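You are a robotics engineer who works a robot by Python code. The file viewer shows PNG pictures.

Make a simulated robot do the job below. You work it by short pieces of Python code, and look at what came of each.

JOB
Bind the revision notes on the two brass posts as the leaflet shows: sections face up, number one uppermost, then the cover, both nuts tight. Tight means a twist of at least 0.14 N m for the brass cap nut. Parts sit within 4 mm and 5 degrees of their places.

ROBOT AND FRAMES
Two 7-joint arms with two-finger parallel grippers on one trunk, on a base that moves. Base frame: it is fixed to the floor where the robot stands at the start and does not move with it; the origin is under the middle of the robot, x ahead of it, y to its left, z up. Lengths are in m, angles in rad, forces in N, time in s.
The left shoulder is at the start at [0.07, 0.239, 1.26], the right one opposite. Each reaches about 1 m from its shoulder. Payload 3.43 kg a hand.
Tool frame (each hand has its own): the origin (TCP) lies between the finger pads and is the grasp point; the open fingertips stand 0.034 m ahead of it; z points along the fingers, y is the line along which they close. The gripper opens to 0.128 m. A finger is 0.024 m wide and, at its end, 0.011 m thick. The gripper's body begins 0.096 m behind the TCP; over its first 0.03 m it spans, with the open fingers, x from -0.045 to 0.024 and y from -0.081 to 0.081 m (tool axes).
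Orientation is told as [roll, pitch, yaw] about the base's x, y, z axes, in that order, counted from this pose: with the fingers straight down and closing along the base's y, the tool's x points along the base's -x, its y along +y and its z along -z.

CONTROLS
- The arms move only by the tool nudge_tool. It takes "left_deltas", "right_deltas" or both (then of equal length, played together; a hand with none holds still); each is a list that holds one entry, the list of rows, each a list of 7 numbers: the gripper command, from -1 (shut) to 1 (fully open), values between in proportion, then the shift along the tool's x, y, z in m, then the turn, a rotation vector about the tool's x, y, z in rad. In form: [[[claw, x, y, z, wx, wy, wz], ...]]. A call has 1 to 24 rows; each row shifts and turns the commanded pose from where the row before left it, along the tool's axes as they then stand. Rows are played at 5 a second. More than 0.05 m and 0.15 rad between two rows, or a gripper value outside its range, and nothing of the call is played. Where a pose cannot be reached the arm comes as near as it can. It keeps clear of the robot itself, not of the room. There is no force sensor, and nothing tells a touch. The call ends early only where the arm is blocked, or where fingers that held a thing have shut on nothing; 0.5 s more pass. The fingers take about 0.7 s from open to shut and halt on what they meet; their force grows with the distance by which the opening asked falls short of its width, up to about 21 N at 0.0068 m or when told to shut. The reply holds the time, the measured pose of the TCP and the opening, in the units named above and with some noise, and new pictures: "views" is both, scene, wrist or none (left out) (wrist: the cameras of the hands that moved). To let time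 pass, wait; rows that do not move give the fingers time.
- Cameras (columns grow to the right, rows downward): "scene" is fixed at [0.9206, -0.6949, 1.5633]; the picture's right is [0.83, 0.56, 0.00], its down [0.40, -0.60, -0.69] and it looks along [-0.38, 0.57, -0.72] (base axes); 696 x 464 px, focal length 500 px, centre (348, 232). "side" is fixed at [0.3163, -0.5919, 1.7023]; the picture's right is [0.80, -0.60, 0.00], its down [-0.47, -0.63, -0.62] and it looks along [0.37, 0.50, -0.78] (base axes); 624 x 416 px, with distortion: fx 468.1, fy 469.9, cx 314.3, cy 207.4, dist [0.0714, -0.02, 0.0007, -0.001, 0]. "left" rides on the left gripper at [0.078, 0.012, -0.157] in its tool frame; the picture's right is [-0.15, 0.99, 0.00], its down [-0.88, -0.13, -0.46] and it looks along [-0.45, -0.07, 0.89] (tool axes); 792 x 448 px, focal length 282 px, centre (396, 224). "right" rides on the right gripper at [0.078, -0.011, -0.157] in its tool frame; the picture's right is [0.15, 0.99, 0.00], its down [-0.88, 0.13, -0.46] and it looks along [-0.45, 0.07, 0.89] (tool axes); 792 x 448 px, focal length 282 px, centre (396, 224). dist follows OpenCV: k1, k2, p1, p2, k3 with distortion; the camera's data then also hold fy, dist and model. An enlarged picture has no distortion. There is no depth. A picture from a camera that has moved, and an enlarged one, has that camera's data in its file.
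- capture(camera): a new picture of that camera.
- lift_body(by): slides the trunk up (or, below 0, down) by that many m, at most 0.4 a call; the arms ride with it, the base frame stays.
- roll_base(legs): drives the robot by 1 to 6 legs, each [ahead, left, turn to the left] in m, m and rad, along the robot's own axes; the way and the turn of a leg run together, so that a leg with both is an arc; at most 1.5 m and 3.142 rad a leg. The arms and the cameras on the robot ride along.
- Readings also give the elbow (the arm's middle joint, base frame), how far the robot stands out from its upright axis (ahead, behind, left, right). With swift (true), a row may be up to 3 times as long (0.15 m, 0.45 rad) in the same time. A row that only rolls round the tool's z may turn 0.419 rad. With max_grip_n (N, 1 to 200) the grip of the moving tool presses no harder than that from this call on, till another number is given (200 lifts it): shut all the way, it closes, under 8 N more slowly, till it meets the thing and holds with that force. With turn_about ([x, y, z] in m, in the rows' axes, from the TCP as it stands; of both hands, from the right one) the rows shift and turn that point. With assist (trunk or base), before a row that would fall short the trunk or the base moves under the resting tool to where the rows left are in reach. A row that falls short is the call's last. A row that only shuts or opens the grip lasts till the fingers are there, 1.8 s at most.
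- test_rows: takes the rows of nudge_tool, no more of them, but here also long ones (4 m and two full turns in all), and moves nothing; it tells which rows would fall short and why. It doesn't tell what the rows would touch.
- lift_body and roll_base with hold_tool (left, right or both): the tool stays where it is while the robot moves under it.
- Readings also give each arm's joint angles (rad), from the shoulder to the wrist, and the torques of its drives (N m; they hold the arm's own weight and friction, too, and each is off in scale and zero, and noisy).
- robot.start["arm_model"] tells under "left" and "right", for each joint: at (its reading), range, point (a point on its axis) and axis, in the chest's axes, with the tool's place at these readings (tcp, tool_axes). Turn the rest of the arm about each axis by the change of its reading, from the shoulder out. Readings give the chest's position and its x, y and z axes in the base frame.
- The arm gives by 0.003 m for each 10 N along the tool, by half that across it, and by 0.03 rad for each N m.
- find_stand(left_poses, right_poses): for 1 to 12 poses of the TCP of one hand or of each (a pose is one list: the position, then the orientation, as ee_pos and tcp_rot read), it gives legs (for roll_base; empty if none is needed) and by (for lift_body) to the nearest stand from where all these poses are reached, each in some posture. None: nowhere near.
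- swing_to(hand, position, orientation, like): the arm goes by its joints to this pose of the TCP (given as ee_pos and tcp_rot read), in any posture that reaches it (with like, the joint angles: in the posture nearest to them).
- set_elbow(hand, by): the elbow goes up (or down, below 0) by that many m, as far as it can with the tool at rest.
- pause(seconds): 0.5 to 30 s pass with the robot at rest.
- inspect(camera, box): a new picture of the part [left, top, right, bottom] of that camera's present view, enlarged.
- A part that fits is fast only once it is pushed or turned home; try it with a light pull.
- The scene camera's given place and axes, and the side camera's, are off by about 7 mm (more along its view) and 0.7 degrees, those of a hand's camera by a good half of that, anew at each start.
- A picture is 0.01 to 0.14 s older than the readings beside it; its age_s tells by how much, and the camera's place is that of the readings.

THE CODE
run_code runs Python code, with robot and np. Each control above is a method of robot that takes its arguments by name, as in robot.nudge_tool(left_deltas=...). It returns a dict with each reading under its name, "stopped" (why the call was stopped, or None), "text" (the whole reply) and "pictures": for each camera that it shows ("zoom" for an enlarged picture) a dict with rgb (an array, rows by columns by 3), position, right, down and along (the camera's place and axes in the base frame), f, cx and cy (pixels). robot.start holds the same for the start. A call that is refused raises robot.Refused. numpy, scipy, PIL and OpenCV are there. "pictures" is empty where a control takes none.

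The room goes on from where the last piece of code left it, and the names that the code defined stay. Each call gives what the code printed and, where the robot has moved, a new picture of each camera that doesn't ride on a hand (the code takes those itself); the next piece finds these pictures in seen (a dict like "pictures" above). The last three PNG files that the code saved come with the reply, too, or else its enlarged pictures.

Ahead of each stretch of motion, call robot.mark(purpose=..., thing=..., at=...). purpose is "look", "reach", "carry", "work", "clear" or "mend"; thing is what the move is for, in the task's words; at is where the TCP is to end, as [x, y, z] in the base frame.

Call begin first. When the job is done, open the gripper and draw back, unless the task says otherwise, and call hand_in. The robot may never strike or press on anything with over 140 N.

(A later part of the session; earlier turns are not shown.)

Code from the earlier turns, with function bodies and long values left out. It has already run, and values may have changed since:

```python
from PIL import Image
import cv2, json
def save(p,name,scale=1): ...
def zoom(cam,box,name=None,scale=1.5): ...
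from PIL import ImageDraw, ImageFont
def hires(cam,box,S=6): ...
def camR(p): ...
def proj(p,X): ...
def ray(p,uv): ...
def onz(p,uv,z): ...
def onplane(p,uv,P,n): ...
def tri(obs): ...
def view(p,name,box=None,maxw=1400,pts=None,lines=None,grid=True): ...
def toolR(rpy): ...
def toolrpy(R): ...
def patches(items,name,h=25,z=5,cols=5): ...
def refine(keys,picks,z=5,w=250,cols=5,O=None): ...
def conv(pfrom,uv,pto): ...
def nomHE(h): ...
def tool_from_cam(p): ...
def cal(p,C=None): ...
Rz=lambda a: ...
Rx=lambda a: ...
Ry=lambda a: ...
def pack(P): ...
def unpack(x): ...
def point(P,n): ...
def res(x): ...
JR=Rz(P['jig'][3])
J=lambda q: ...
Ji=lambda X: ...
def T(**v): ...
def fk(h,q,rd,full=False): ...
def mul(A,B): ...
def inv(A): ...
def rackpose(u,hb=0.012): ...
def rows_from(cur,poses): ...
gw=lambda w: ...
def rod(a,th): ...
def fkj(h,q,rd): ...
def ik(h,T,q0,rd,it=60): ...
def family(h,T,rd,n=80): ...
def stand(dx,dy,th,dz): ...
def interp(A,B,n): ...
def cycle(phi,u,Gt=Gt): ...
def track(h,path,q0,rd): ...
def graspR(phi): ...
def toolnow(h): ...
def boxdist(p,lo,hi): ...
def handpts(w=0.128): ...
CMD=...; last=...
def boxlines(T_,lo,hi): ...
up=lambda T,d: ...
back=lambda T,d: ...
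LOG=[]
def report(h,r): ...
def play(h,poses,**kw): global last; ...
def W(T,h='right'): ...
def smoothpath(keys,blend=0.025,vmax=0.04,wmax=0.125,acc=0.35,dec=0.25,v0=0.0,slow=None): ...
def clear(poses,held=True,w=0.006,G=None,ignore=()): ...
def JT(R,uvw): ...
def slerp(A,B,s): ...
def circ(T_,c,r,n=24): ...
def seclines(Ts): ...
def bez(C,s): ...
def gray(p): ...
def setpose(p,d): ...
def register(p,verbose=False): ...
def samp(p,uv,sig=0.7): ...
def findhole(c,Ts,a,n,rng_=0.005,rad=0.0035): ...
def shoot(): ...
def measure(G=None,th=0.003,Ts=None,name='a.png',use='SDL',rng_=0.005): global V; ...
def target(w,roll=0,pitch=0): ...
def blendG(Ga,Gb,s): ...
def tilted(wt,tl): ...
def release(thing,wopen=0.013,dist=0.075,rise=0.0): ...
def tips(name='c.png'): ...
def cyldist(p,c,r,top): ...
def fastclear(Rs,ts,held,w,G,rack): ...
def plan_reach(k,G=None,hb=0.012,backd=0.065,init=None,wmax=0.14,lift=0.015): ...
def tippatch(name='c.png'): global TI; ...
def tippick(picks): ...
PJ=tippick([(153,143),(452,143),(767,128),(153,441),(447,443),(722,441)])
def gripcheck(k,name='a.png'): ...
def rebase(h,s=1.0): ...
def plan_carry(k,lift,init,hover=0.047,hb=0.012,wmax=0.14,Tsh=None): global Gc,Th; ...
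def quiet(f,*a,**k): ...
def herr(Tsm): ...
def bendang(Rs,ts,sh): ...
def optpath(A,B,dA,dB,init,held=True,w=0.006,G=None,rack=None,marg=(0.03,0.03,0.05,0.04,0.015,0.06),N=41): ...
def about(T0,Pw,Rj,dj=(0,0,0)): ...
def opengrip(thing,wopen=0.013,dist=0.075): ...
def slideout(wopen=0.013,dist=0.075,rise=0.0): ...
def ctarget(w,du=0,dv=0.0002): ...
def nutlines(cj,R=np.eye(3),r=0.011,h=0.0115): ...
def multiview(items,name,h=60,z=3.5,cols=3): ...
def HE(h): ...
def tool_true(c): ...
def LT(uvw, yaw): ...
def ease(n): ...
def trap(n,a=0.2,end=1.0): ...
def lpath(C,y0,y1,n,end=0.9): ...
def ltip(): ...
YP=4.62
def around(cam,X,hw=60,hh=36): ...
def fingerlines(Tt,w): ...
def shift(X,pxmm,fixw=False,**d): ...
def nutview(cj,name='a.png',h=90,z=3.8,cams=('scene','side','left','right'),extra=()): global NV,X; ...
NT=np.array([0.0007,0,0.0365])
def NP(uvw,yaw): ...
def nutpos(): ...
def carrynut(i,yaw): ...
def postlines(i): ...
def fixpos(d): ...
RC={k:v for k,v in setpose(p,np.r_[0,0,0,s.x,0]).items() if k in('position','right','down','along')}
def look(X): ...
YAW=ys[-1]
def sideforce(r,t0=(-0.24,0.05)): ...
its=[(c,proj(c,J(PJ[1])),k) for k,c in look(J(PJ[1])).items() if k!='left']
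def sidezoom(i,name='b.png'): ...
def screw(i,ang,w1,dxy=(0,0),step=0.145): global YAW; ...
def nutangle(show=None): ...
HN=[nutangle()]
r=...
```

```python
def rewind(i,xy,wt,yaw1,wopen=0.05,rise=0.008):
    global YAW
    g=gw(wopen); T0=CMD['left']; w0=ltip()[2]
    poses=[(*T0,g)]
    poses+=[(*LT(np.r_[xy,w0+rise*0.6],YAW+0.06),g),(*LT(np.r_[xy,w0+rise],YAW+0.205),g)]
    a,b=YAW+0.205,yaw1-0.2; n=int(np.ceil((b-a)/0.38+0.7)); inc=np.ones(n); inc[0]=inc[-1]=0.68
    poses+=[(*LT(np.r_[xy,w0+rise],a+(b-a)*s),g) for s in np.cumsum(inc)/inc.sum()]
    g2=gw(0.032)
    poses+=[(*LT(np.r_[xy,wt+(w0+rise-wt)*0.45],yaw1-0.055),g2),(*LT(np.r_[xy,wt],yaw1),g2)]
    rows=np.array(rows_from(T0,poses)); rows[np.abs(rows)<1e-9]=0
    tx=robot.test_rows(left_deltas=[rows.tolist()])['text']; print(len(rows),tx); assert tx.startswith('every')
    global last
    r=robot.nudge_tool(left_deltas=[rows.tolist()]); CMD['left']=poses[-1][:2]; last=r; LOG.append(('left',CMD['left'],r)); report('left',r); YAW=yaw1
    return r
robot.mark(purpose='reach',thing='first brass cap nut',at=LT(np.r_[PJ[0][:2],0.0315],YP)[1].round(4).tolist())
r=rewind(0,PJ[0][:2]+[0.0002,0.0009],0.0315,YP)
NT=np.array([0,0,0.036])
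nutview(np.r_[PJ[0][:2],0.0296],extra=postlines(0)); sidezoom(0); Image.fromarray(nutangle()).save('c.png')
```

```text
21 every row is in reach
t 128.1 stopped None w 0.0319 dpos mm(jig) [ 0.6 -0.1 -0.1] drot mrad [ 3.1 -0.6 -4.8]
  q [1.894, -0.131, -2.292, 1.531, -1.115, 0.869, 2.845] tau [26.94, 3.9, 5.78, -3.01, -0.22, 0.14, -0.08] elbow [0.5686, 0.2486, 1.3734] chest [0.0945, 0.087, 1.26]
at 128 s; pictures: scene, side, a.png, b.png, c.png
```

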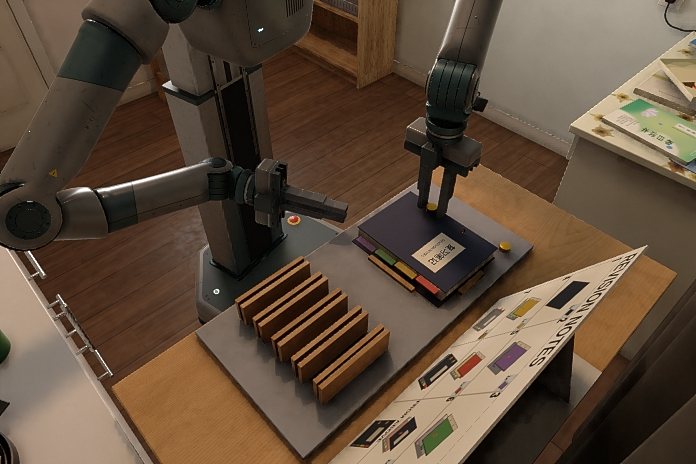

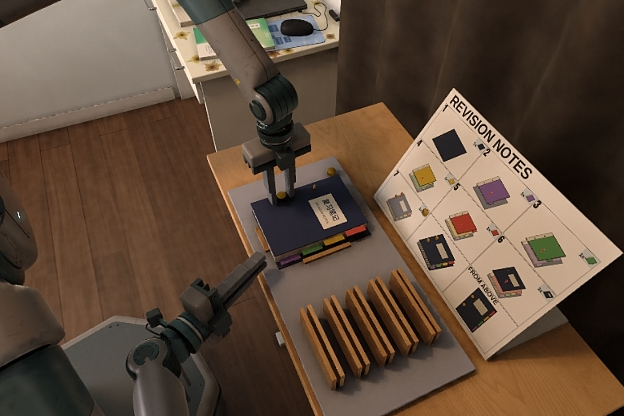

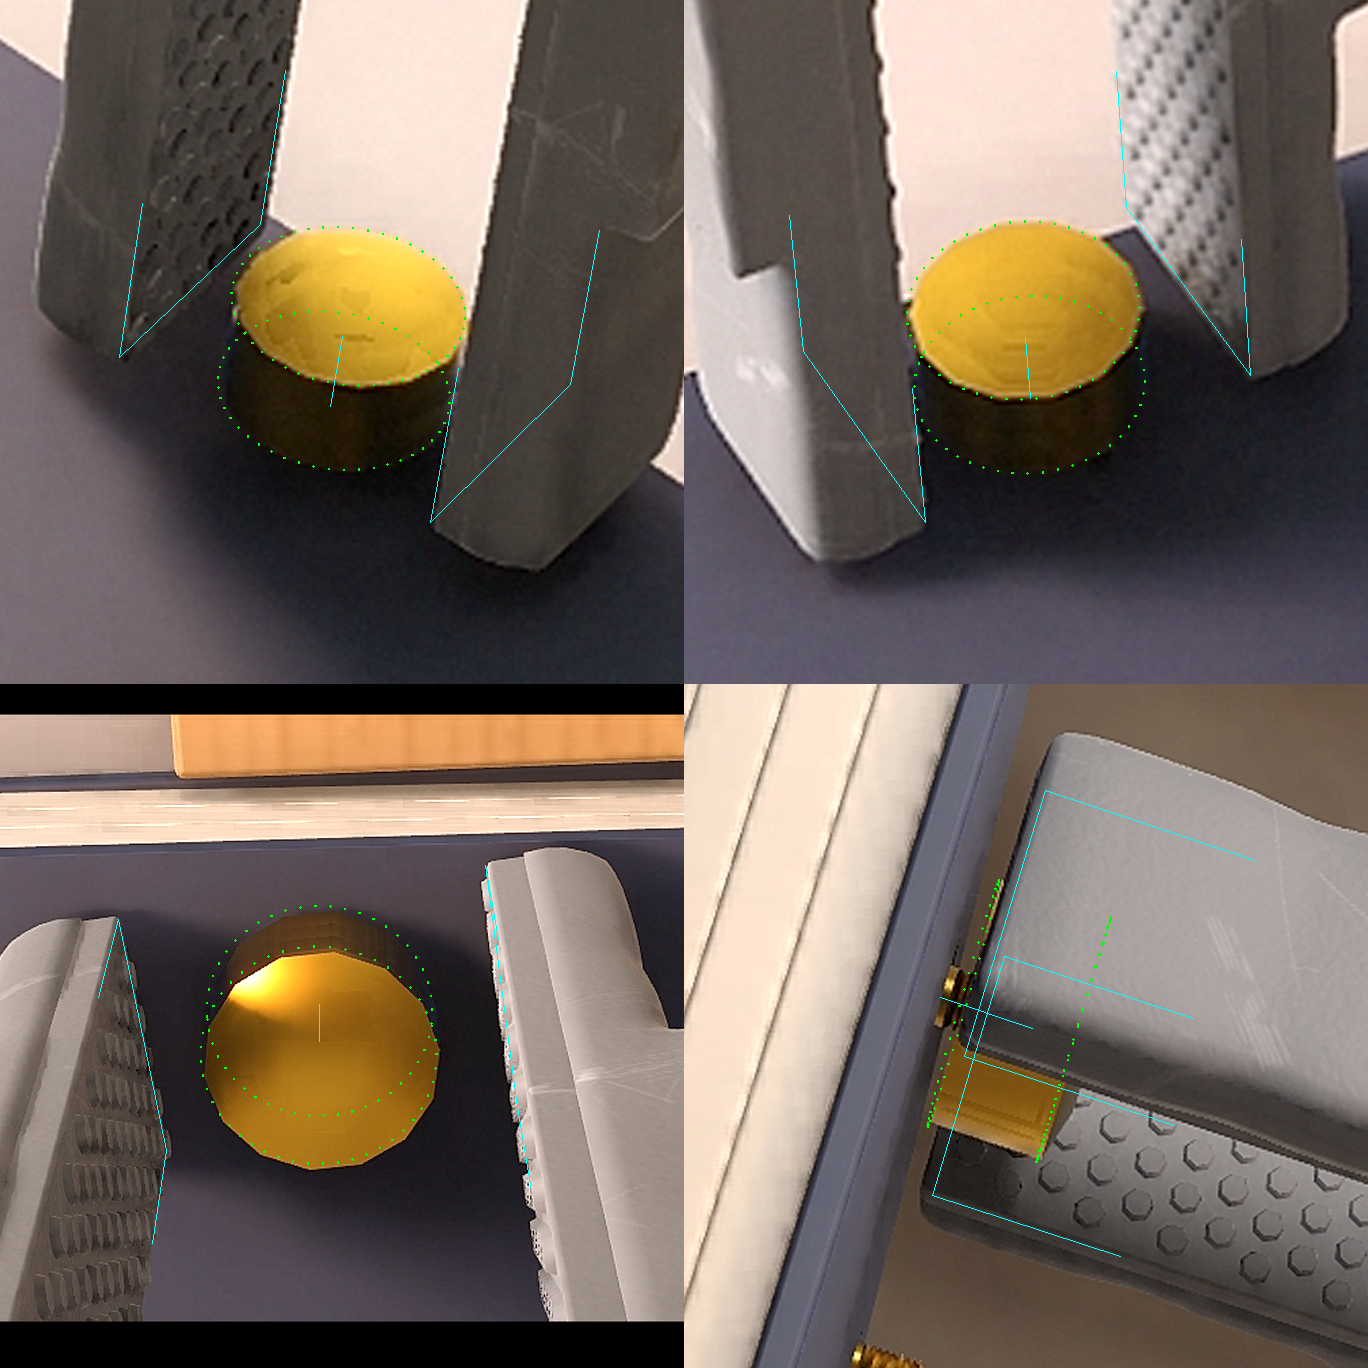

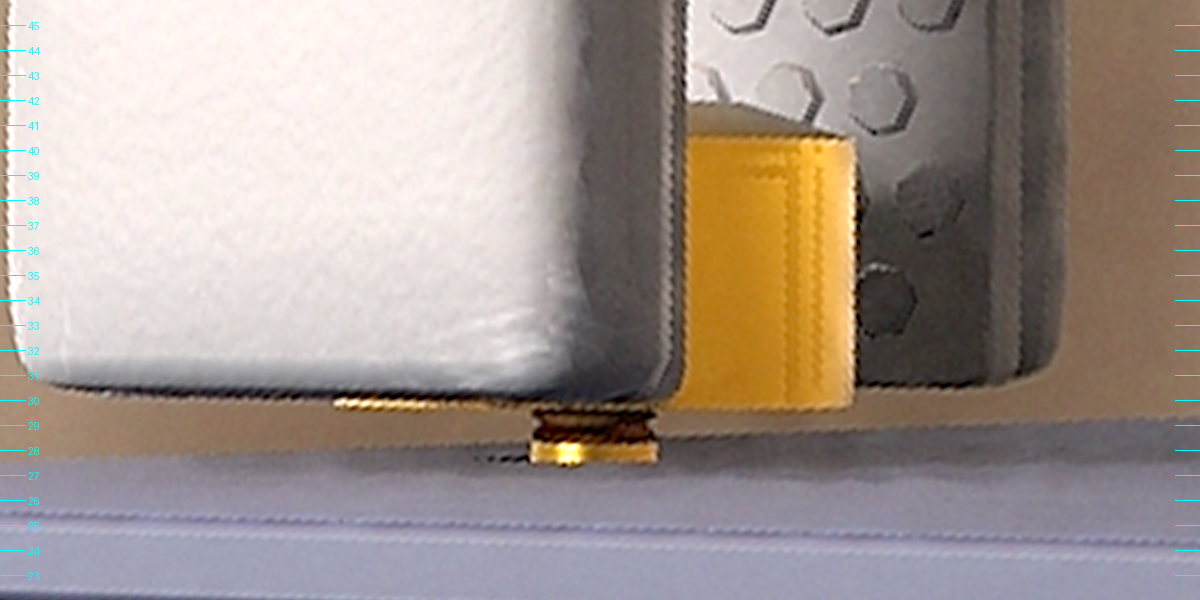

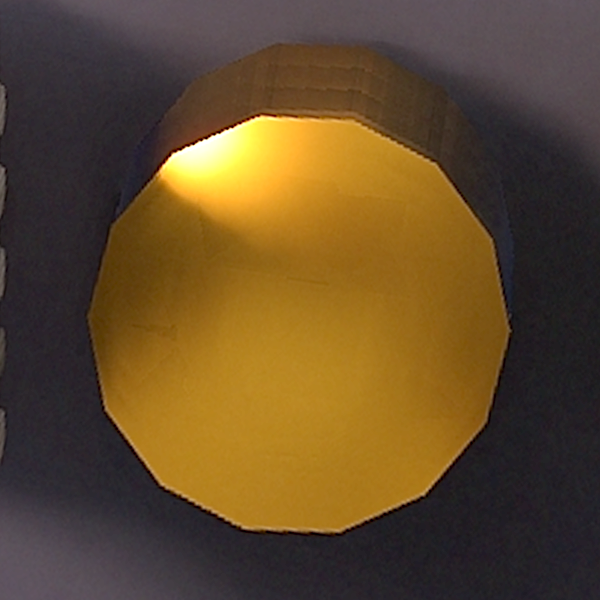

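```python
NT=np.array([0,0,0.0353])
Tn=LT(ltip()+[0,-0.0006,0.0006],YAW)
r=play('left',[(*Tn,gw(0.026)),(*Tn,-1)])
robot.mark(purpose='work',thing='first brass cap nut',at=Tn[1].round(4).tolist())
def roll(ang,step=0.3):
    global YAW,last
    n=max(1,int(np.ceil(ang/step+1.0))) if ang>0.16 else 2; inc=np.ones(n); inc[0]=inc[-1]=0.5; inc*=ang/inc.sum()
    r=robot.nudge_tool(left_deltas=[[[-1,0,0,0,0,0,float(a)] for a in inc]]); YAW-=ang
    CMD['left']=(CMD['left'][0]@Rz(ang),CMD['left'][1]); last=r; LOG.append(('left',CMD['left'],r)); report('left',r); sideforce(r); return r
def phase(a):
    g=cv2.GaussianBlur(a.astype(np.float32),(0,0),2); th=np.linspace(0,2*np.pi,280,endpoint=False); th=th[np.abs(np.sin(th))>0.45]; best=(0,)
    for cx in np.arange(288,313,2.):
        for cy in np.arange(260,341,2.):
            ph=np.arange(0,2*np.pi/14,0.015)[:,None]; rr=210*np.cos(np.pi/14)/np.cos((th-ph)%(2*np.pi/14)-np.pi/14)
            f=lambda d:g[np.clip(cy+(rr+d)*np.sin(th),0,599).astype(int),np.clip(cx+(rr+d)*np.cos(th),0,599).astype(int)]
            s=np.sqrt(np.linalg.norm(f(1.5)-f(-1.5),axis=-1)).mean(1)
            if s.max()>best[0]: best=(s.max(),(300-cy)*0.05,(cx-300)*0.05,ph[s.argmax(),0])
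    return np.array(best[1:])
HN=[nutangle()]; ph0=phase(HN[0]); print(ph0)
for k in range(5):
    r=roll(1.15); HN.append(nutangle()); ph=phase(HN[-1]); print(ph)
    sl=abs((ph[2]-ph0[2]+0.2244)%0.4488-0.2244)
    if r['left_joint torques'][6]<-0.2 or r['stopped'] or sl>0.06: break
Image.fromarray(np.hstack(HN)).resize((260*len(HN),260)).save('a.png'); sidezoom(0)
```

```text
t 129.1 stopped None w 0.0202 dpos mm(jig) [ 0.1 -1.3 -0.6] drot mrad [ 3.1 -0.6 -4.8]
  q [1.892, -0.134, -2.29, 1.525, -1.112, 0.874, 2.843] tau [26.81, 3.24, 5.69, -1.78, -0.02, 0.12, 0.02] elbow [0.5683, 0.2481, 1.3709] chest [0.0946, 0.0871, 1.26]
[0.7  0.2  0.03]
t 130.7 stopped None w 0.0202 dpos mm(jig) [-0.3 -1.3 -0.7] drot mrad [ 2.7 -0.7 -3.8]
  q [1.81, -0.07, -2.162, 1.527, -1.258, 0.995, 1.756] tau [26.8, 2.25, 8.51, -1.7, 0.1, -0.4, -0.08] elbow [0.5793, 0.2714, 1.3428] chest [0.0947, 0.0874, 1.2595]
lever [[0.355, 0.076, 0.49], [-0.471, -0.053, -0.106], [-0.214, -0.078, -0.001], [-0.094, 0.255, -0.0]] push on post (u,v) N [-0.8 -2.1]
[0.7  0.2  0.03]
t 132.3 stopped None w 0.0202 dpos mm(jig) [-1.  -0.3 -0.3] drot mrad [ 3.3 -2.3 -2. ]
  q [1.744, -0.031, -2.068, 1.532, -1.363, 1.086, 0.644] tau [27.78, 1.08, 9.96, -0.09, 0.3, -0.47, -0.07] elbow [0.5837, 0.2853, 1.3213] chest [0.0964, 0.0867, 1.2602]
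lever [[0.356, 0.077, 0.489], [-0.449, -0.083, -0.08], [-0.228, -0.074, -0.002], [-0.084, 0.258, 0.0]] push on post (u,v) N [-1.5 -2.5]
[0.7  0.2  0.03]
t 133.9 stopped None w 0.0202 dpos mm(jig) [-1.2 -0.1 -0.5] drot mrad [ 3.8 -6.8 -0. ]
  q [1.698, -0.005, -2.002, 1.536, -1.426, 1.147, -0.487] tau [28.65, 0.98, 10.18, -0.52, 0.18, -0.22, -0.11] elbow [0.5883, 0.2971, 1.3006] chest [0.0962, 0.0866, 1.2598]
lever [[0.356, 0.077, 0.489], [-0.432, -0.102, -0.062], [-0.236, -0.073, -0.002], [-0.08, 0.259, -0.0]] push on post (u,v) N [-1.3 -1.5]
[0.7  0.2  0.03]
t 135.5 stopped None w 0.0202 dpos mm(jig) [-1.1 -0.3 -0.6] drot mrad [ 4.8 -7.1  2. ]
  q [1.662, 0.009, -1.951, 1.534, -1.47, 1.197, -1.628] tau [28.39, 0.22, 10.74, 0.05, 0.15, -0.68, -0.09] elbow [0.5897, 0.2991, 1.2866] chest [0.0965, 0.0861, 1.2588]
lever [[0.356, 0.077, 0.49], [-0.417, -0.116, -0.048], [-0.242, -0.073, -0.003], [-0.078, 0.26, 0.0]] push on post (u,v) N [-0.7 -3. ]
[0.7  0.3  0.03]
t 137.1 stopped None w 0.02 dpos mm(jig) [-0.8 -0.6 -0.7] drot mrad [5.  0.1 3. ]
  q [1.635, 0.016, -1.915, 1.527, -1.492, 1.236, -2.782] tau [29.08, -1.2, 11.54, -0.5, -0.13, -0.99, -0.09] elbow [0.5926, 0.3026, 1.2767] chest [0.0958, 0.0865, 1.259]
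lever [[0.356, 0.077, 0.489], [-0.406, -0.124, -0.038], [-0.245, -0.075, -0.001], [-0.079, 0.259, 0.001]] push on post (u,v) N [ 0.7 -3.8]
[0.7  0.2  0.03]
at 137 s; pictures: scene, side, a.png, b.png
```

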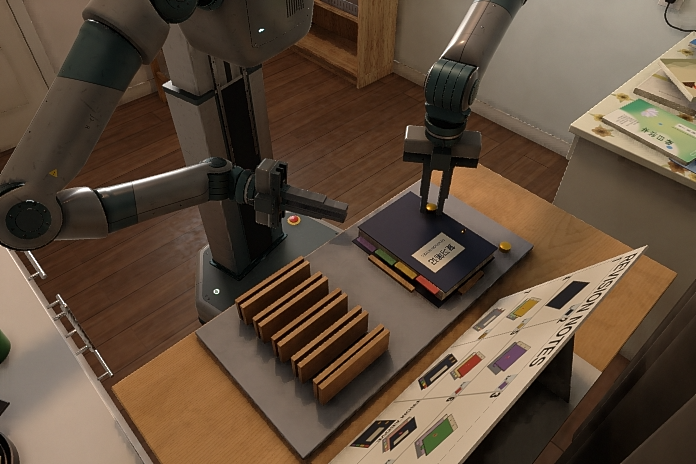

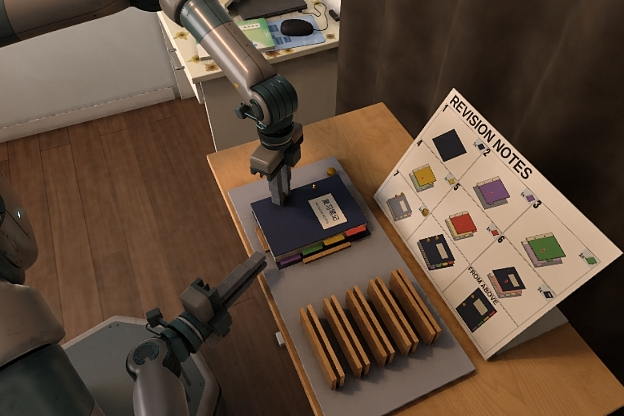

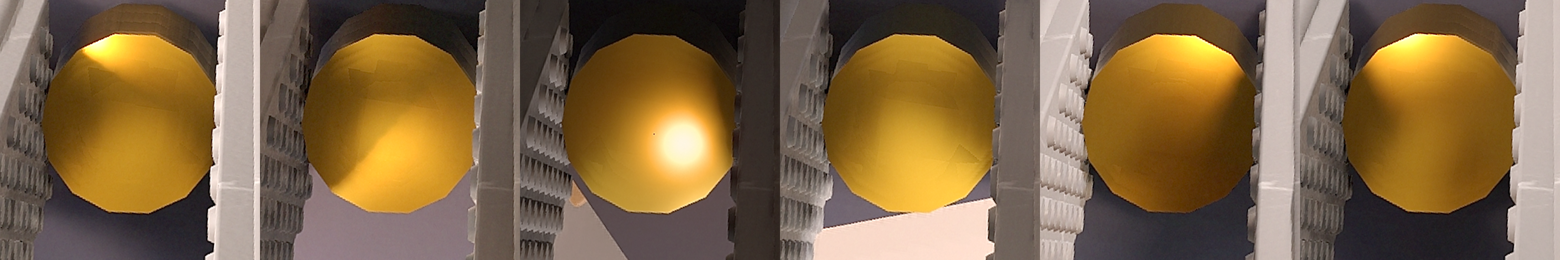

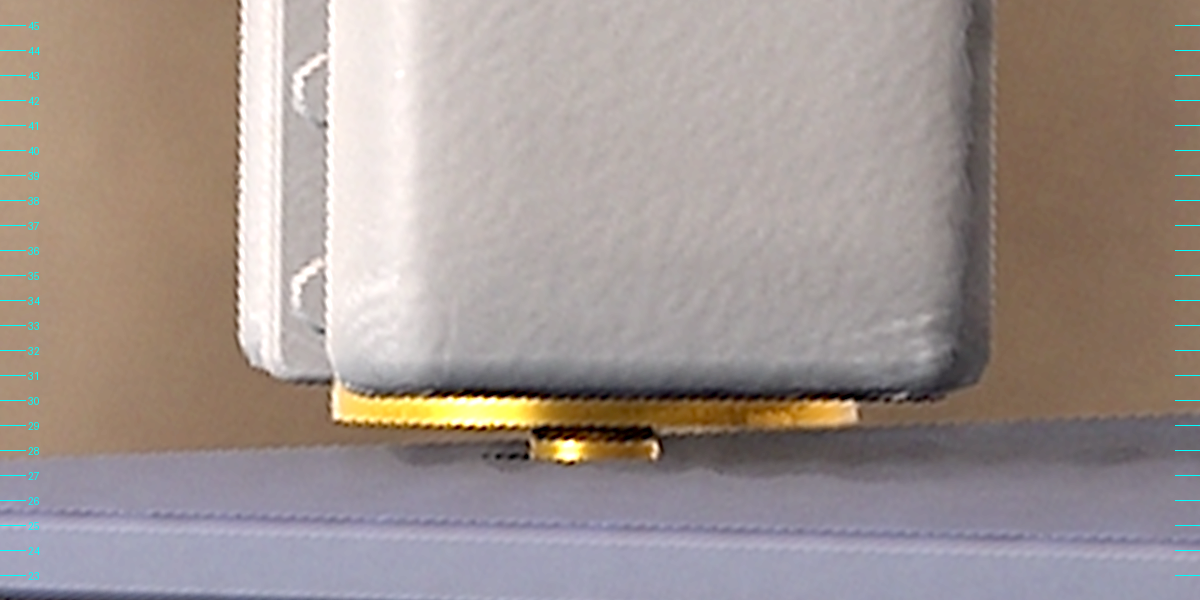

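```python
robot.mark(purpose='reach',thing='first brass cap nut',at=LT(np.r_[PJ[0][:2],0.0312],YP)[1].round(4).tolist())
r=rewind(0,PJ[0][:2]+[0.0003,0.0008],0.0314,YP)
print(phase(nutangle()))
r=play('left',[(*CMD['left'],-1)])
robot.mark(purpose='work',thing='first brass cap nut',at=CMD['left'][1].round(4).tolist())
def stroke(steps,i):
    global HN,ph0
    HN=[nutangle()]; ph0=phase(HN[0]); print(ph0); tight=False
    for a in steps:
        r=roll(a); HN.append(nutangle()); ph=phase(HN[-1]); print(ph)
        sl=abs((ph[2]-ph0[2]+0.2244)%0.4488-0.2244)
        if r['left_joint torques'][6]<-0.16 or r['stopped'] or sl>0.06: tight=True; break
    Image.fromarray(np.hstack(HN)).resize((260*len(HN),260)).save('a.png'); sidezoom(i); return tight
print(stroke([2.3,1.15,0.8,0.75,0.75],0))
```

```text
20 every row is in reach
t 142.0 stopped None w 0.0323 dpos mm(jig) [-2.1 -1.6  0.1] drot mrad [1.9 1.2 1.2]
  q [1.915, -0.15, -2.321, 1.531, -1.068, 0.841, 2.829] tau [27.52, 4.04, 5.29, -2.79, -0.15, 0.2, -0.07] elbow [0.563, 0.2405, 1.3802] chest [0.0944, 0.0856, 1.2592]
[1.2  0.6  0.24]
t 143.0 stopped None w 0.0196 dpos mm(jig) [-1.  -0.8  2.1] drot mrad [-3.4 -5.4  1.2]
  q [1.916, -0.148, -2.323, 1.536, -1.073, 0.833, 2.833] tau [26.37, 4.35, 6.18, -2.55, 0.08, 0.09, -0.09] elbow [0.5654, 0.2419, 1.3795] chest [0.0946, 0.0856, 1.2592]
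[1.3   0.3   0.405]
t 145.4 stopped None w 0.0196 dpos mm(jig) [-1.  -0.6  1.8] drot mrad [-1.4 -0.2 -7. ]
  q [1.754, -0.035, -2.084, 1.527, -1.339, 1.068, 0.625] tau [27.04, 1.68, 7.89, -2.81, -0.58, -0.68, -0.08] elbow [0.5845, 0.288, 1.3213] chest [0.0944, 0.0869, 1.2595]
lever [[0.355, 0.077, 0.49], [-0.453, -0.08, -0.085], [-0.225, -0.077, -0.001], [-0.088, 0.257, -0.001]] push on post (u,v) N [ 2.2 -2.1]
[1.3   0.3   0.405]
t 147.0 stopped None w 0.0196 dpos mm(jig) [-0.8 -1.3  2.2] drot mrad [-1.2 -0.8 -3. ]
  q [1.693, -0.003, -1.997, 1.527, -1.421, 1.152, -0.501] tau [26.41, 2.33, 7.56, -0.88, -0.48, -0.19, -0.06] elbow [0.5884, 0.2956, 1.2991] chest [0.0949, 0.0866, 1.2595]
lever [[0.356, 0.077, 0.491], [-0.43, -0.105, -0.061], [-0.236, -0.076, -0.001], [-0.083, 0.258, -0.0]] push on post (u,v) N [ 1.2 -0.5]
[1.3   0.3   0.405]
t 148.4 stopped None w 0.0196 dpos mm(jig) [-0.7 -1.3  2.1] drot mrad [ 2.2  0.3 -1. ]
  q [1.674, 0.007, -1.965, 1.531, -1.447, 1.182, -1.293] tau [25.65, 1.43, 7.34, 0.83, 0.23, 0.2, -0.12] elbow [0.5879, 0.3011, 1.292] chest [0.0961, 0.0871, 1.2588]
lever [[0.354, 0.076, 0.49], [-0.422, -0.112, -0.053], [-0.24, -0.075, -0.001], [-0.081, 0.259, -0.001]] push on post (u,v) N [-2. -0.]
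[1.3   0.3   0.405]
t 149.8 stopped None w 0.0196 dpos mm(jig) [-0.7 -1.6  2. ] drot mrad [-0.3 -2.  -5. ]
  q [1.653, 0.012, -1.939, 1.527, -1.471, 1.208, -2.044] tau [25.67, 0.19, 7.93, 0.14, 0.11, -0.3, -0.07] elbow [0.5879, 0.3019, 1.2831] chest [0.0942, 0.0881, 1.2585]
lever [[0.355, 0.077, 0.491], [-0.414, -0.12, -0.045], [-0.242, -0.075, -0.001], [-0.08, 0.259, -0.0]] push on post (u,v) N [-0.9 -1.6]
[1.3   0.3   0.405]
t 151.2 stopped None w 0.0196 dpos mm(jig) [-0.9 -1.7  1.9] drot mrad [-0.6  0.8 -6. ]
  q [1.635, 0.019, -1.92, 1.529, -1.492, 1.223, -2.791] tau [25.5, 0.51, 8.2, 1.26, 0.44, 0.02, -0.06] elbow [0.5909, 0.3061, 1.2773] chest [0.0957, 0.0864, 1.261]
lever [[0.358, 0.077, 0.49], [-0.409, -0.126, -0.038], [-0.244, -0.075, -0.001], [-0.08, 0.259, -0.001]] push on post (u,v) N [-2.5 -0.9]
[1.3   0.3   0.405]
False
at 151 s; pictures: scene, side, a.png, b.png
```

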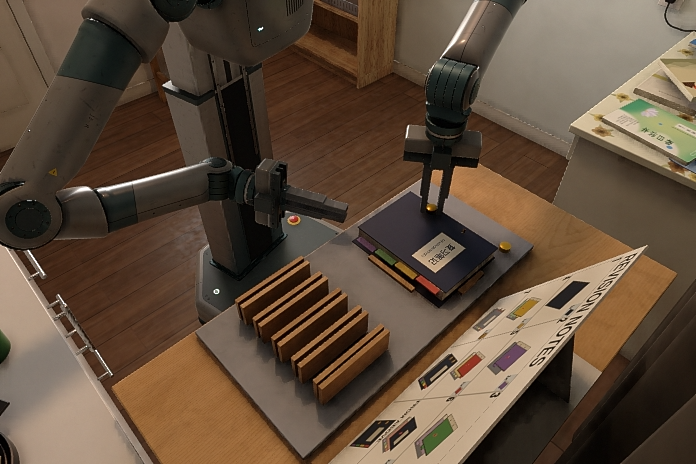

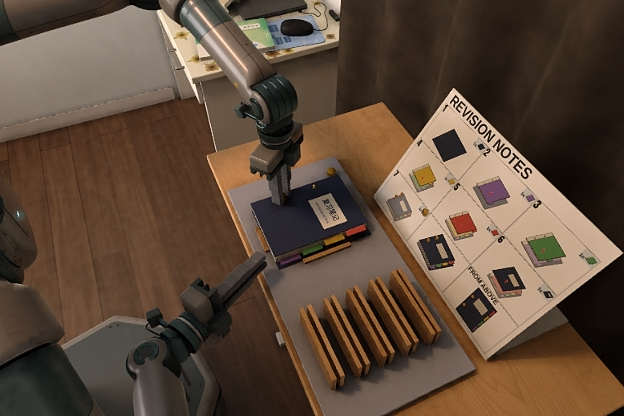

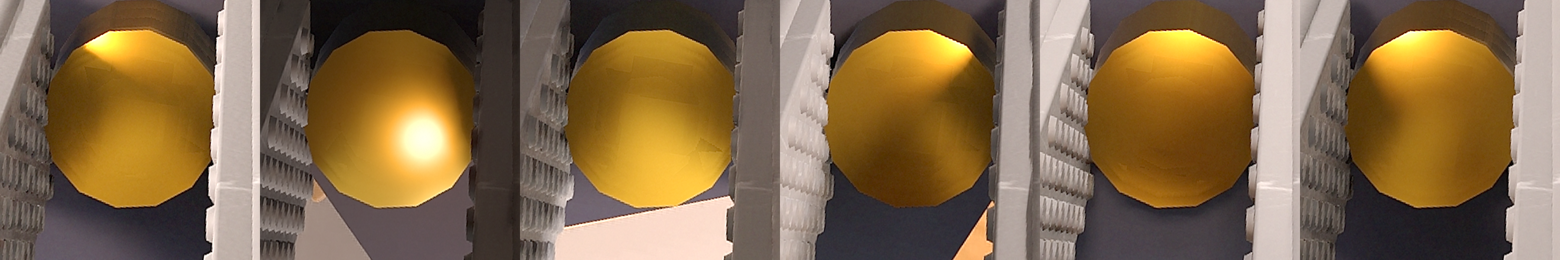

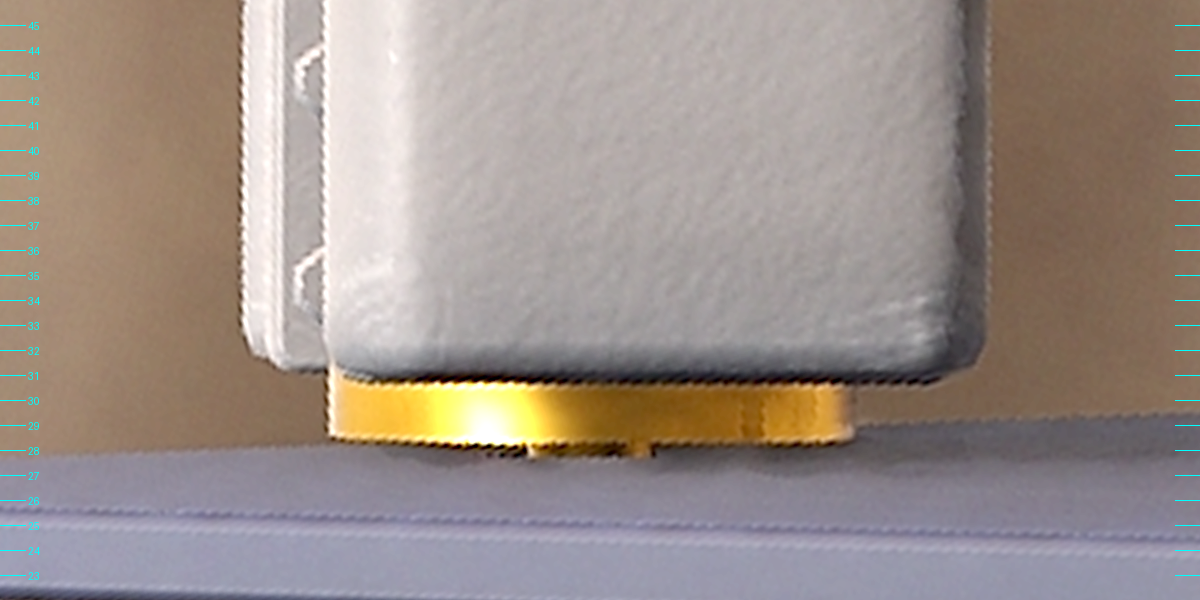

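```python
robot.mark(purpose='reach',thing='first brass cap nut',at=LT(np.r_[PJ[0][:2],0.0303],YP)[1].round(4).tolist())
r=rewind(0,PJ[0][:2]+[0.0005,0.0012],0.0303,YP)
print(phase(nutangle())); sidezoom(0,'c.png')
r=play('left',[(*CMD['left'],-1)])
robot.mark(purpose='work',thing='first brass cap nut',at=CMD['left'][1].round(4).tolist())
print(stroke([0.6]*9+[0.35],0))
```

```text
20 every row is in reach
t 156.0 stopped None w 0.0318 dpos mm(jig) [-0.5 -1.5 -1.3] drot mrad [2.  0.2 2.2]
  q [1.892, -0.138, -2.302, 1.525, -1.105, 0.862, 2.845] tau [26.9, 3.76, 5.25, -2.98, -0.15, 0.04, 0.0] elbow [0.5681, 0.2442, 1.3723] chest [0.0955, 0.0872, 1.259]
[-0.8  -0.5   0.33]
t 156.6 stopped None w 0.0204 dpos mm(jig) [-0.7 -1.6 -1.3] drot mrad [3.8 1.5 2.2]
  q [1.892, -0.14, -2.302, 1.524, -1.103, 0.864, 2.843] tau [27.07, 3.45, 6.29, -2.91, -0.24, -0.32, 0.01] elbow [0.5681, 0.2442, 1.3723] chest [0.0954, 0.0874, 1.259]
[-0.9   0.1   0.33]
t 157.9 stopped None w 0.0204 dpos mm(jig) [-0.3 -1.7 -1.3] drot mrad [ 2.7 -1.4  3.2]
  q [1.845, -0.099, -2.227, 1.525, -1.199, 0.934, 2.29] tau [27.23, 3.17, 7.28, -0.88, 0.1, -0.01, -0.09] elbow [0.5746, 0.2597, 1.353] chest [0.0957, 0.0874, 1.259]
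lever [[0.358, 0.077, 0.491], [-0.484, -0.035, -0.12], [-0.203, -0.08, -0.001], [-0.1, 0.252, 0.0]] push on post (u,v) N [-1.4 -0.8]
[-0.7   0.1   0.33]
t 159.0 stopped None w 0.0204 dpos mm(jig) [ 0.9 -0.9 -2.5] drot mrad [ 4.1 -3.5  3.2]
  q [1.801, -0.068, -2.161, 1.527, -1.276, 0.997, 1.721] tau [26.94, 2.38, 8.51, -1.7, 0.01, -0.24, -0.08] elbow [0.5806, 0.2741, 1.34] chest [0.0957, 0.0876, 1.259]
lever [[0.358, 0.077, 0.491], [-0.47, -0.057, -0.104], [-0.215, -0.077, -0.002], [-0.091, 0.255, 0.0]] push on post (u,v) N [-0.7 -1.4]
[-0.7   0.    0.33]
t 160.2 stopped None w 0.0204 dpos mm(jig) [ 0.6 -1.1 -2.5] drot mrad [ 0.6 -4.1  5. ]
  q [1.763, -0.042, -2.101, 1.531, -1.335, 1.049, 1.141] tau [28.4, 3.24, 8.69, -0.68, 0.03, 0.19, -0.08] elbow [0.5818, 0.2818, 1.3262] chest [0.0954, 0.0867, 1.2605]
lever [[0.358, 0.077, 0.49], [-0.458, -0.075, -0.088], [-0.223, -0.075, -0.002], [-0.086, 0.257, -0.001]] push on post (u,v) N [-1.3  0.1]
[-0.9   0.    0.33]
t 161.4 stopped None w 0.0204 dpos mm(jig) [ 0.5 -0.5 -2.4] drot mrad [-1.2 -2.9  6. ]
  q [1.728, -0.019, -2.051, 1.532, -1.382, 1.096, 0.552] tau [30.16, 3.69, 9.21, -1.41, -0.2, 0.58, -0.11] elbow [0.5857, 0.291, 1.3097] chest [0.0954, 0.0865, 1.2605]
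lever [[0.358, 0.077, 0.491], [-0.445, -0.092, -0.075], [-0.23, -0.075, -0.002], [-0.084, 0.258, -0.001]] push on post (u,v) N [-0.8  1.8]
[-0.9   0.2   0.33]
t 162.7 stopped None w 0.0204 dpos mm(jig) [ 0.5 -1.4 -2. ] drot mrad [0. 0. 5.]
  q [1.707, -0.016, -2.023, 1.525, -1.401, 1.129, -0.045] tau [29.62, 2.23, 9.86, -1.27, -0.21, -0.26, -0.14] elbow [0.5862, 0.2937, 1.3023] chest [0.0952, 0.087, 1.2607]
lever [[0.358, 0.077, 0.489], [-0.437, -0.098, -0.067], [-0.234, -0.075, -0.001], [-0.083, 0.258, 0.0]] push on post (u,v) N [ 0.2 -1.1]
[-0.8   0.1   0.33]
t 163.9 stopped None w 0.0204 dpos mm(jig) [-1.1 -1.1 -0.1] drot mrad [ 1.2 -2.5  3. ]
  q [1.681, 0.0, -1.984, 1.531, -1.44, 1.164, -0.637] tau [30.24, 2.22, 10.59, -0.73, -0.24, -0.28, -0.13] elbow [0.5866, 0.2997, 1.2948] chest [0.0954, 0.0868, 1.2607]
lever [[0.358, 0.077, 0.489], [-0.427, -0.109, -0.056], [-0.238, -0.074, -0.002], [-0.08, 0.259, -0.0]] push on post (u,v) N [ 0.4 -1.2]
[-0.7  0.1  0.3]
t 165.1 stopped None w 0.0204 dpos mm(jig) [-0.8 -1.9 -2.4] drot mrad [2.2 0.4 2. ]
  q [1.66, 0.005, -1.96, 1.525, -1.459, 1.187, -1.237] tau [29.21, 0.8, 10.54, -0.51, -0.18, -0.45, -0.08] elbow [0.5875, 0.2997, 1.2883] chest [0.095, 0.0872, 1.2609]
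lever [[0.359, 0.077, 0.49], [-0.42, -0.116, -0.048], [-0.24, -0.075, -0.001], [-0.081, 0.259, -0.0]] push on post (u,v) N [ 0.3 -1.8]
[-0.7  0.2  0.3]
t 166.3 stopped None w 0.0204 dpos mm(jig) [-0.6 -1.9 -1.3] drot mrad [1. 1. 3.]
  q [1.651, 0.01, -1.944, 1.525, -1.47, 1.204, -1.84] tau [31.24, 2.0, 11.05, -0.96, -0.59, -0.4, -0.1] elbow [0.5881, 0.3002, 1.283] chest [0.095, 0.087, 1.2604]
lever [[0.358, 0.077, 0.49], [-0.415, -0.119, -0.045], [-0.242, -0.075, -0.001], [-0.081, 0.259, 0.0]] push on post (u,v) N [ 1.8 -1.2]
[-0.6  0.1  0.3]
t 167.5 stopped None w 0.0204 dpos mm(jig) [-0.7 -1.5 -1.6] drot mrad [ 1.4  0.3 -0. ]
  q [1.632, 0.019, -1.918, 1.527, -1.494, 1.227, -2.435] tau [29.89, 0.16, 11.1, -0.27, -0.25, -0.59, -0.09] elbow [0.5903, 0.3065, 1.2756] chest [0.0952, 0.0872, 1.2605]
lever [[0.358, 0.077, 0.49], [-0.407, -0.127, -0.037], [-0.244, -0.075, -0.001], [-0.08, 0.259, -0.0]] push on post (u,v) N [ 0.7 -2.2]
[-0.6  0.1  0.3]
t 168.7 stopped None w 0.0204 dpos mm(jig) [-0.3 -1.3 -1.8] drot mrad [2.7 4.6 5. ]
  q [1.632, 0.017, -1.92, 1.524, -1.492, 1.229, -2.784] tau [29.96, 0.75, 10.79, -0.93, -0.4, -0.47, -0.11] elbow [0.5912, 0.3077, 1.2759] chest [0.0949, 0.0872, 1.2607]
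lever [[0.359, 0.077, 0.49], [-0.407, -0.126, -0.037], [-0.244, -0.076, -0.001], [-0.08, 0.259, 0.001]] push on post (u,v) N [ 1.2 -1.6]
[-0.6  0.1  0.3]
False
at 169 s; pictures: scene, side, c.png, b.png
```

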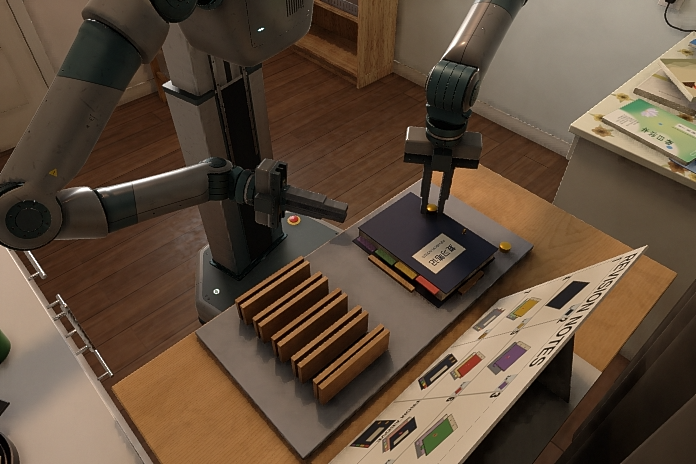

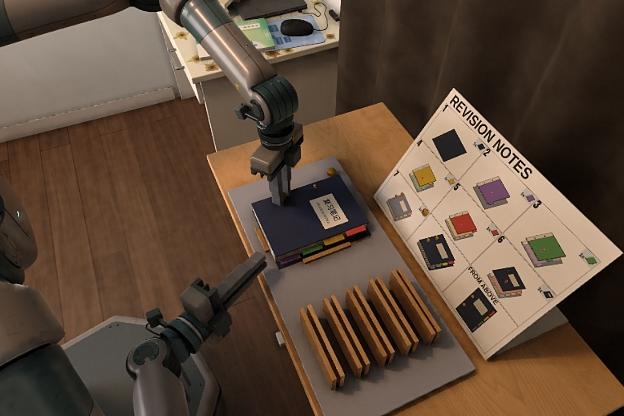

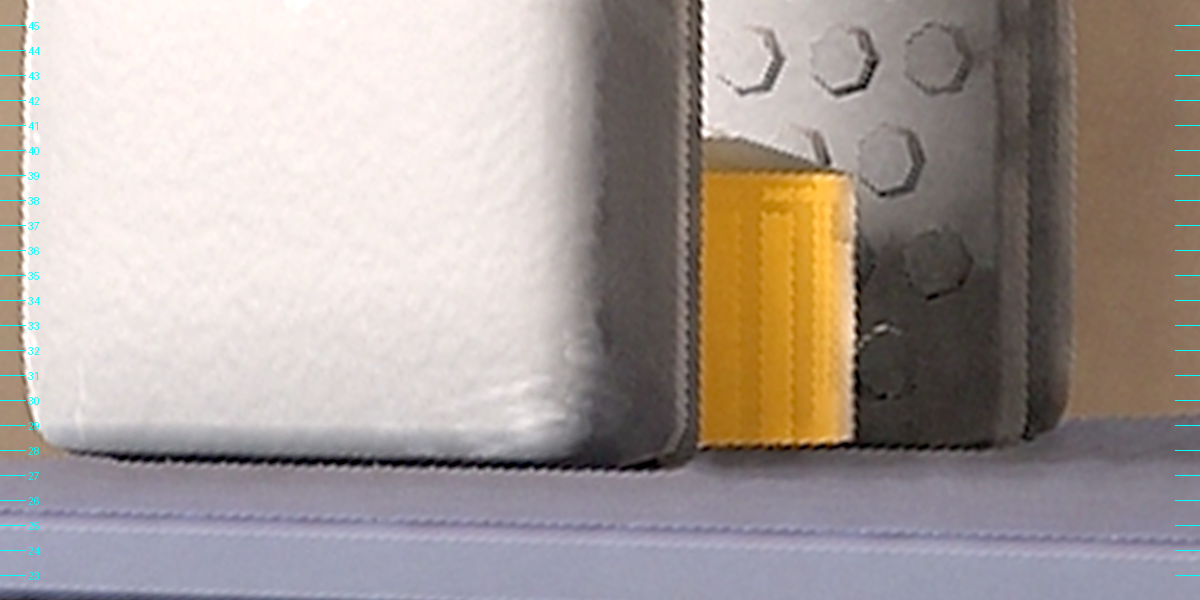

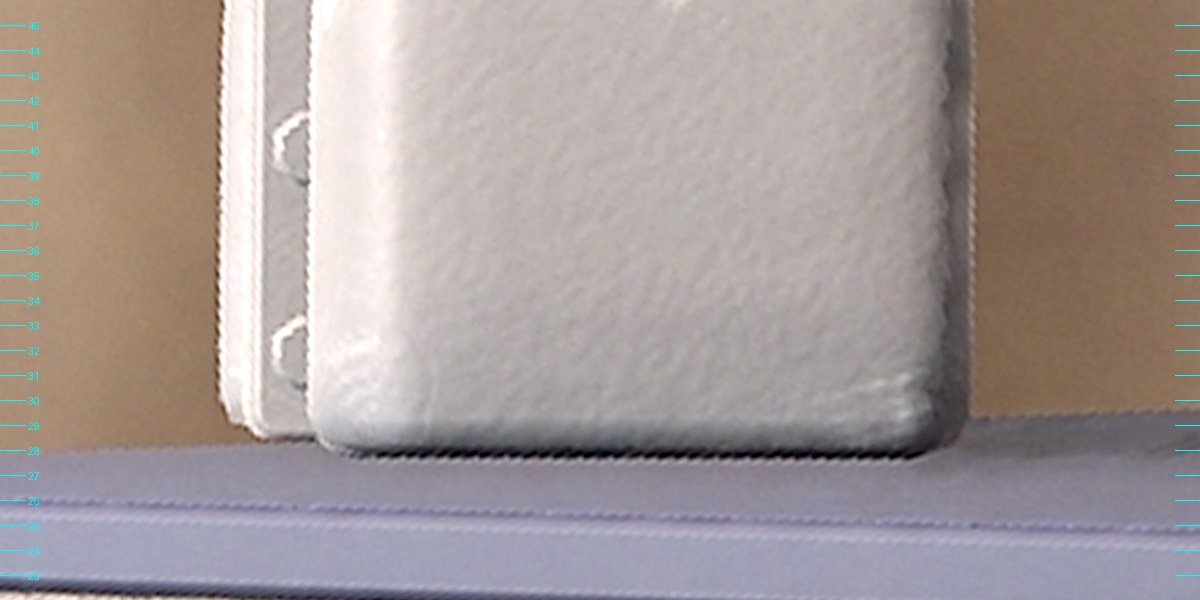

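```python
robot.mark(purpose='reach',thing='first brass cap nut',at=LT(np.r_[PJ[0][:2],0.032],YP)[1].round(4).tolist())
r=rewind(0,PJ[0][:2]+[0.0003,0.0012],0.032,3.4)
print(phase(nutangle())); sidezoom(0,'c.png')
S1=hires('scene',[345,165,520,310]); view(S1,'b.png',maxw=1050)
```

```text
17 every row is in reach
t 173.3 stopped None w 0.0319 dpos mm(jig) [-1.6 -1.2 -0.6] drot mrad [0.4 1.3 1.2]
  q [1.808, -0.07, -2.164, 1.525, -1.257, 0.993, 1.689] tau [28.15, 3.96, 6.88, -1.73, -0.28, 0.07, -0.07] elbow [0.5767, 0.2703, 1.3412] chest [0.0947, 0.0867, 1.2605]
[2.   0.6  0.39]
at 173 s; pictures: scene, side, c.png, b.png
```

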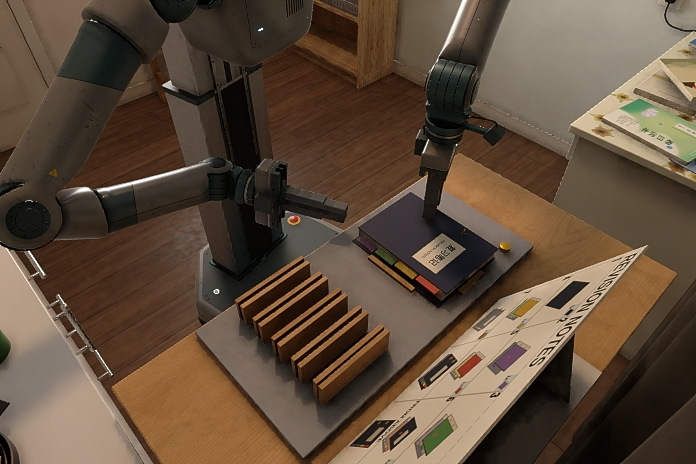

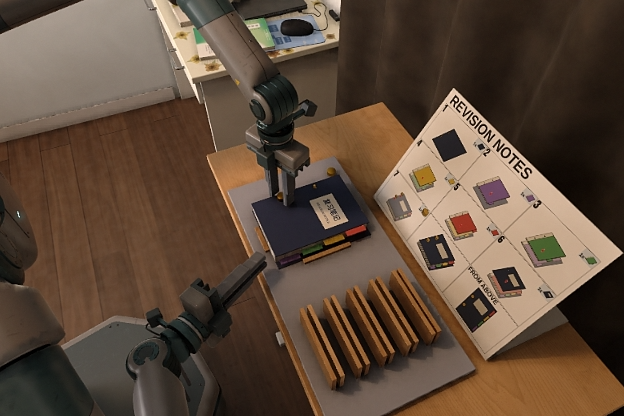

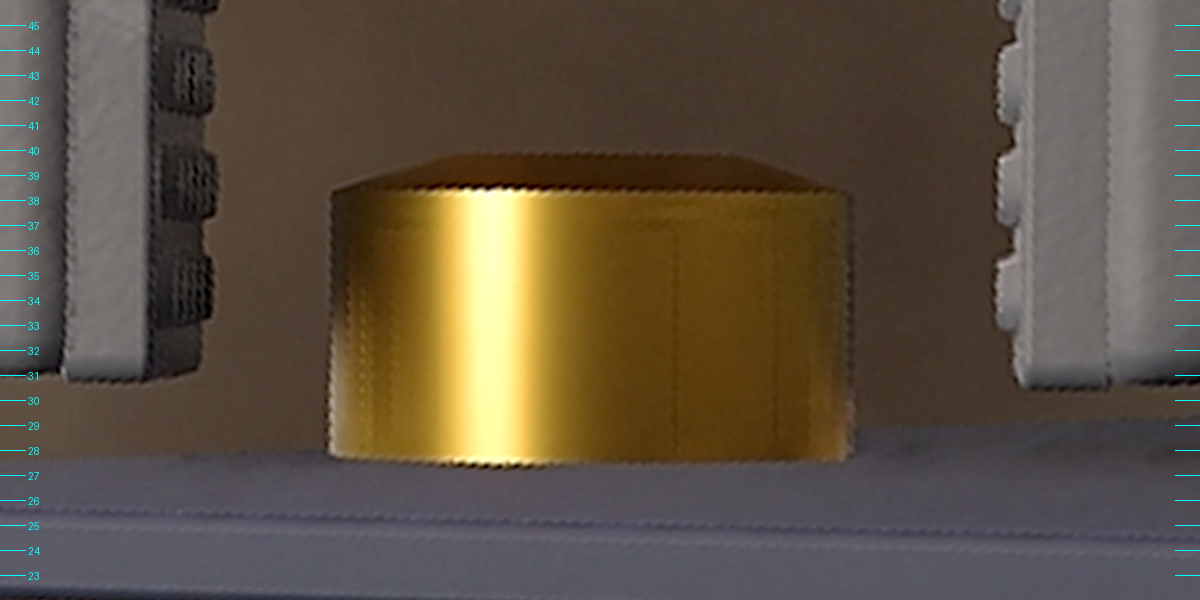

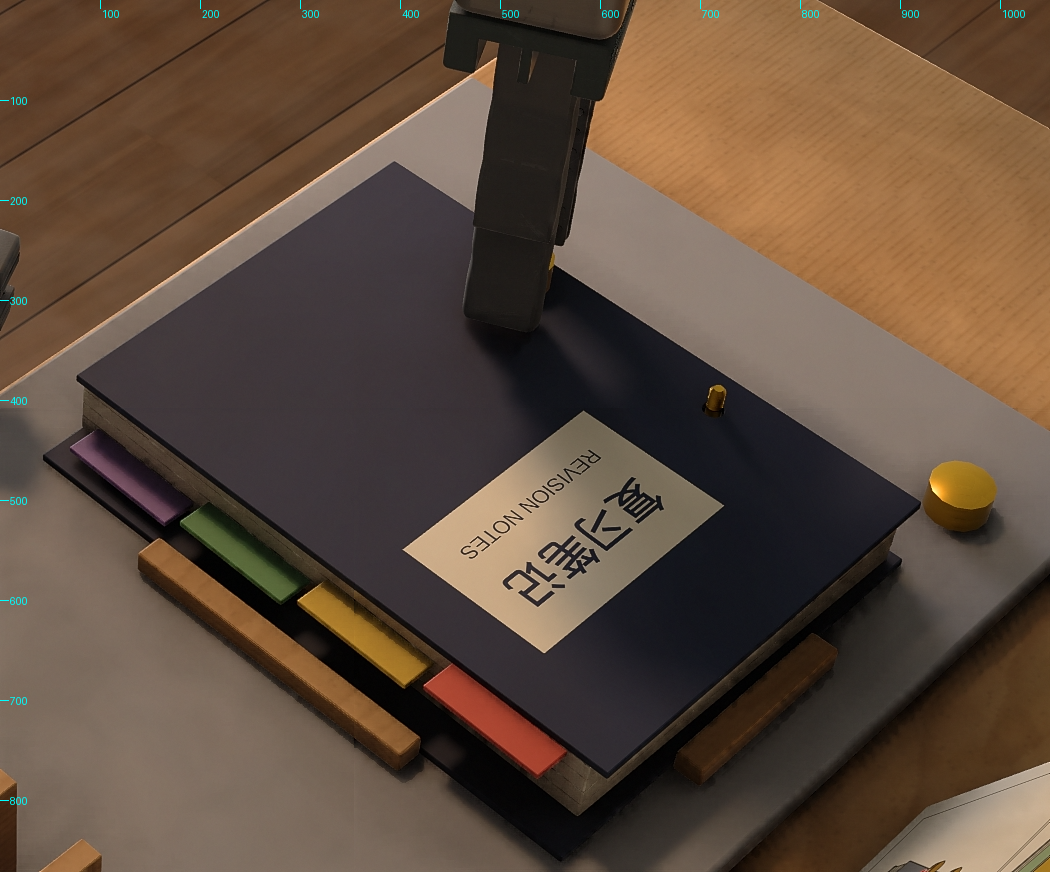

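```python
T0=CMD['left']; Tn=(T0[0],T0[1]+T0[0]@[0.0009,0.0003,0.0007])
r=play('left',[(*Tn,gw(0.026)),(*Tn,-1)]); sidezoom(0,'c.png')
robot.mark(purpose='work',thing='first brass cap nut',at=CMD['left'][1].round(4).tolist())
print(stroke([0.4]*11,0))
```

```text
t 174.2 stopped None w 0.0196 dpos mm(jig) [-1.1 -1.4 -0.3] drot mrad [-2.2 -0.   0.2]
  q [1.808, -0.068, -2.164, 1.529, -1.26, 0.988, 1.691] tau [26.53, 2.93, 6.28, -2.73, -0.41, 0.15, -0.08] elbow [0.5812, 0.2725, 1.3443] chest [0.0941, 0.0872, 1.2591]
[ 2.    -0.3    0.195]
t 175.4 stopped None w 0.0196 dpos mm(jig) [-1.1 -1.  -0.4] drot mrad [-1.1  0.9  2. ]
  q [1.78, -0.049, -2.124, 1.527, -1.3, 1.03, 1.302] tau [26.32, 3.24, 6.56, -2.32, -0.42, -0.03, -0.06] elbow [0.5856, 0.2784, 1.3298] chest [0.0941, 0.0874, 1.2591]
lever [[0.356, 0.077, 0.491], [-0.463, -0.068, -0.095], [-0.219, -0.078, -0.0], [-0.091, 0.256, -0.001]] push on post (u,v) N [ 0.8 -0. ]
[2.   0.6  0.12]
True
at 175 s; pictures: scene, side, c.png, a.png, b.png
```

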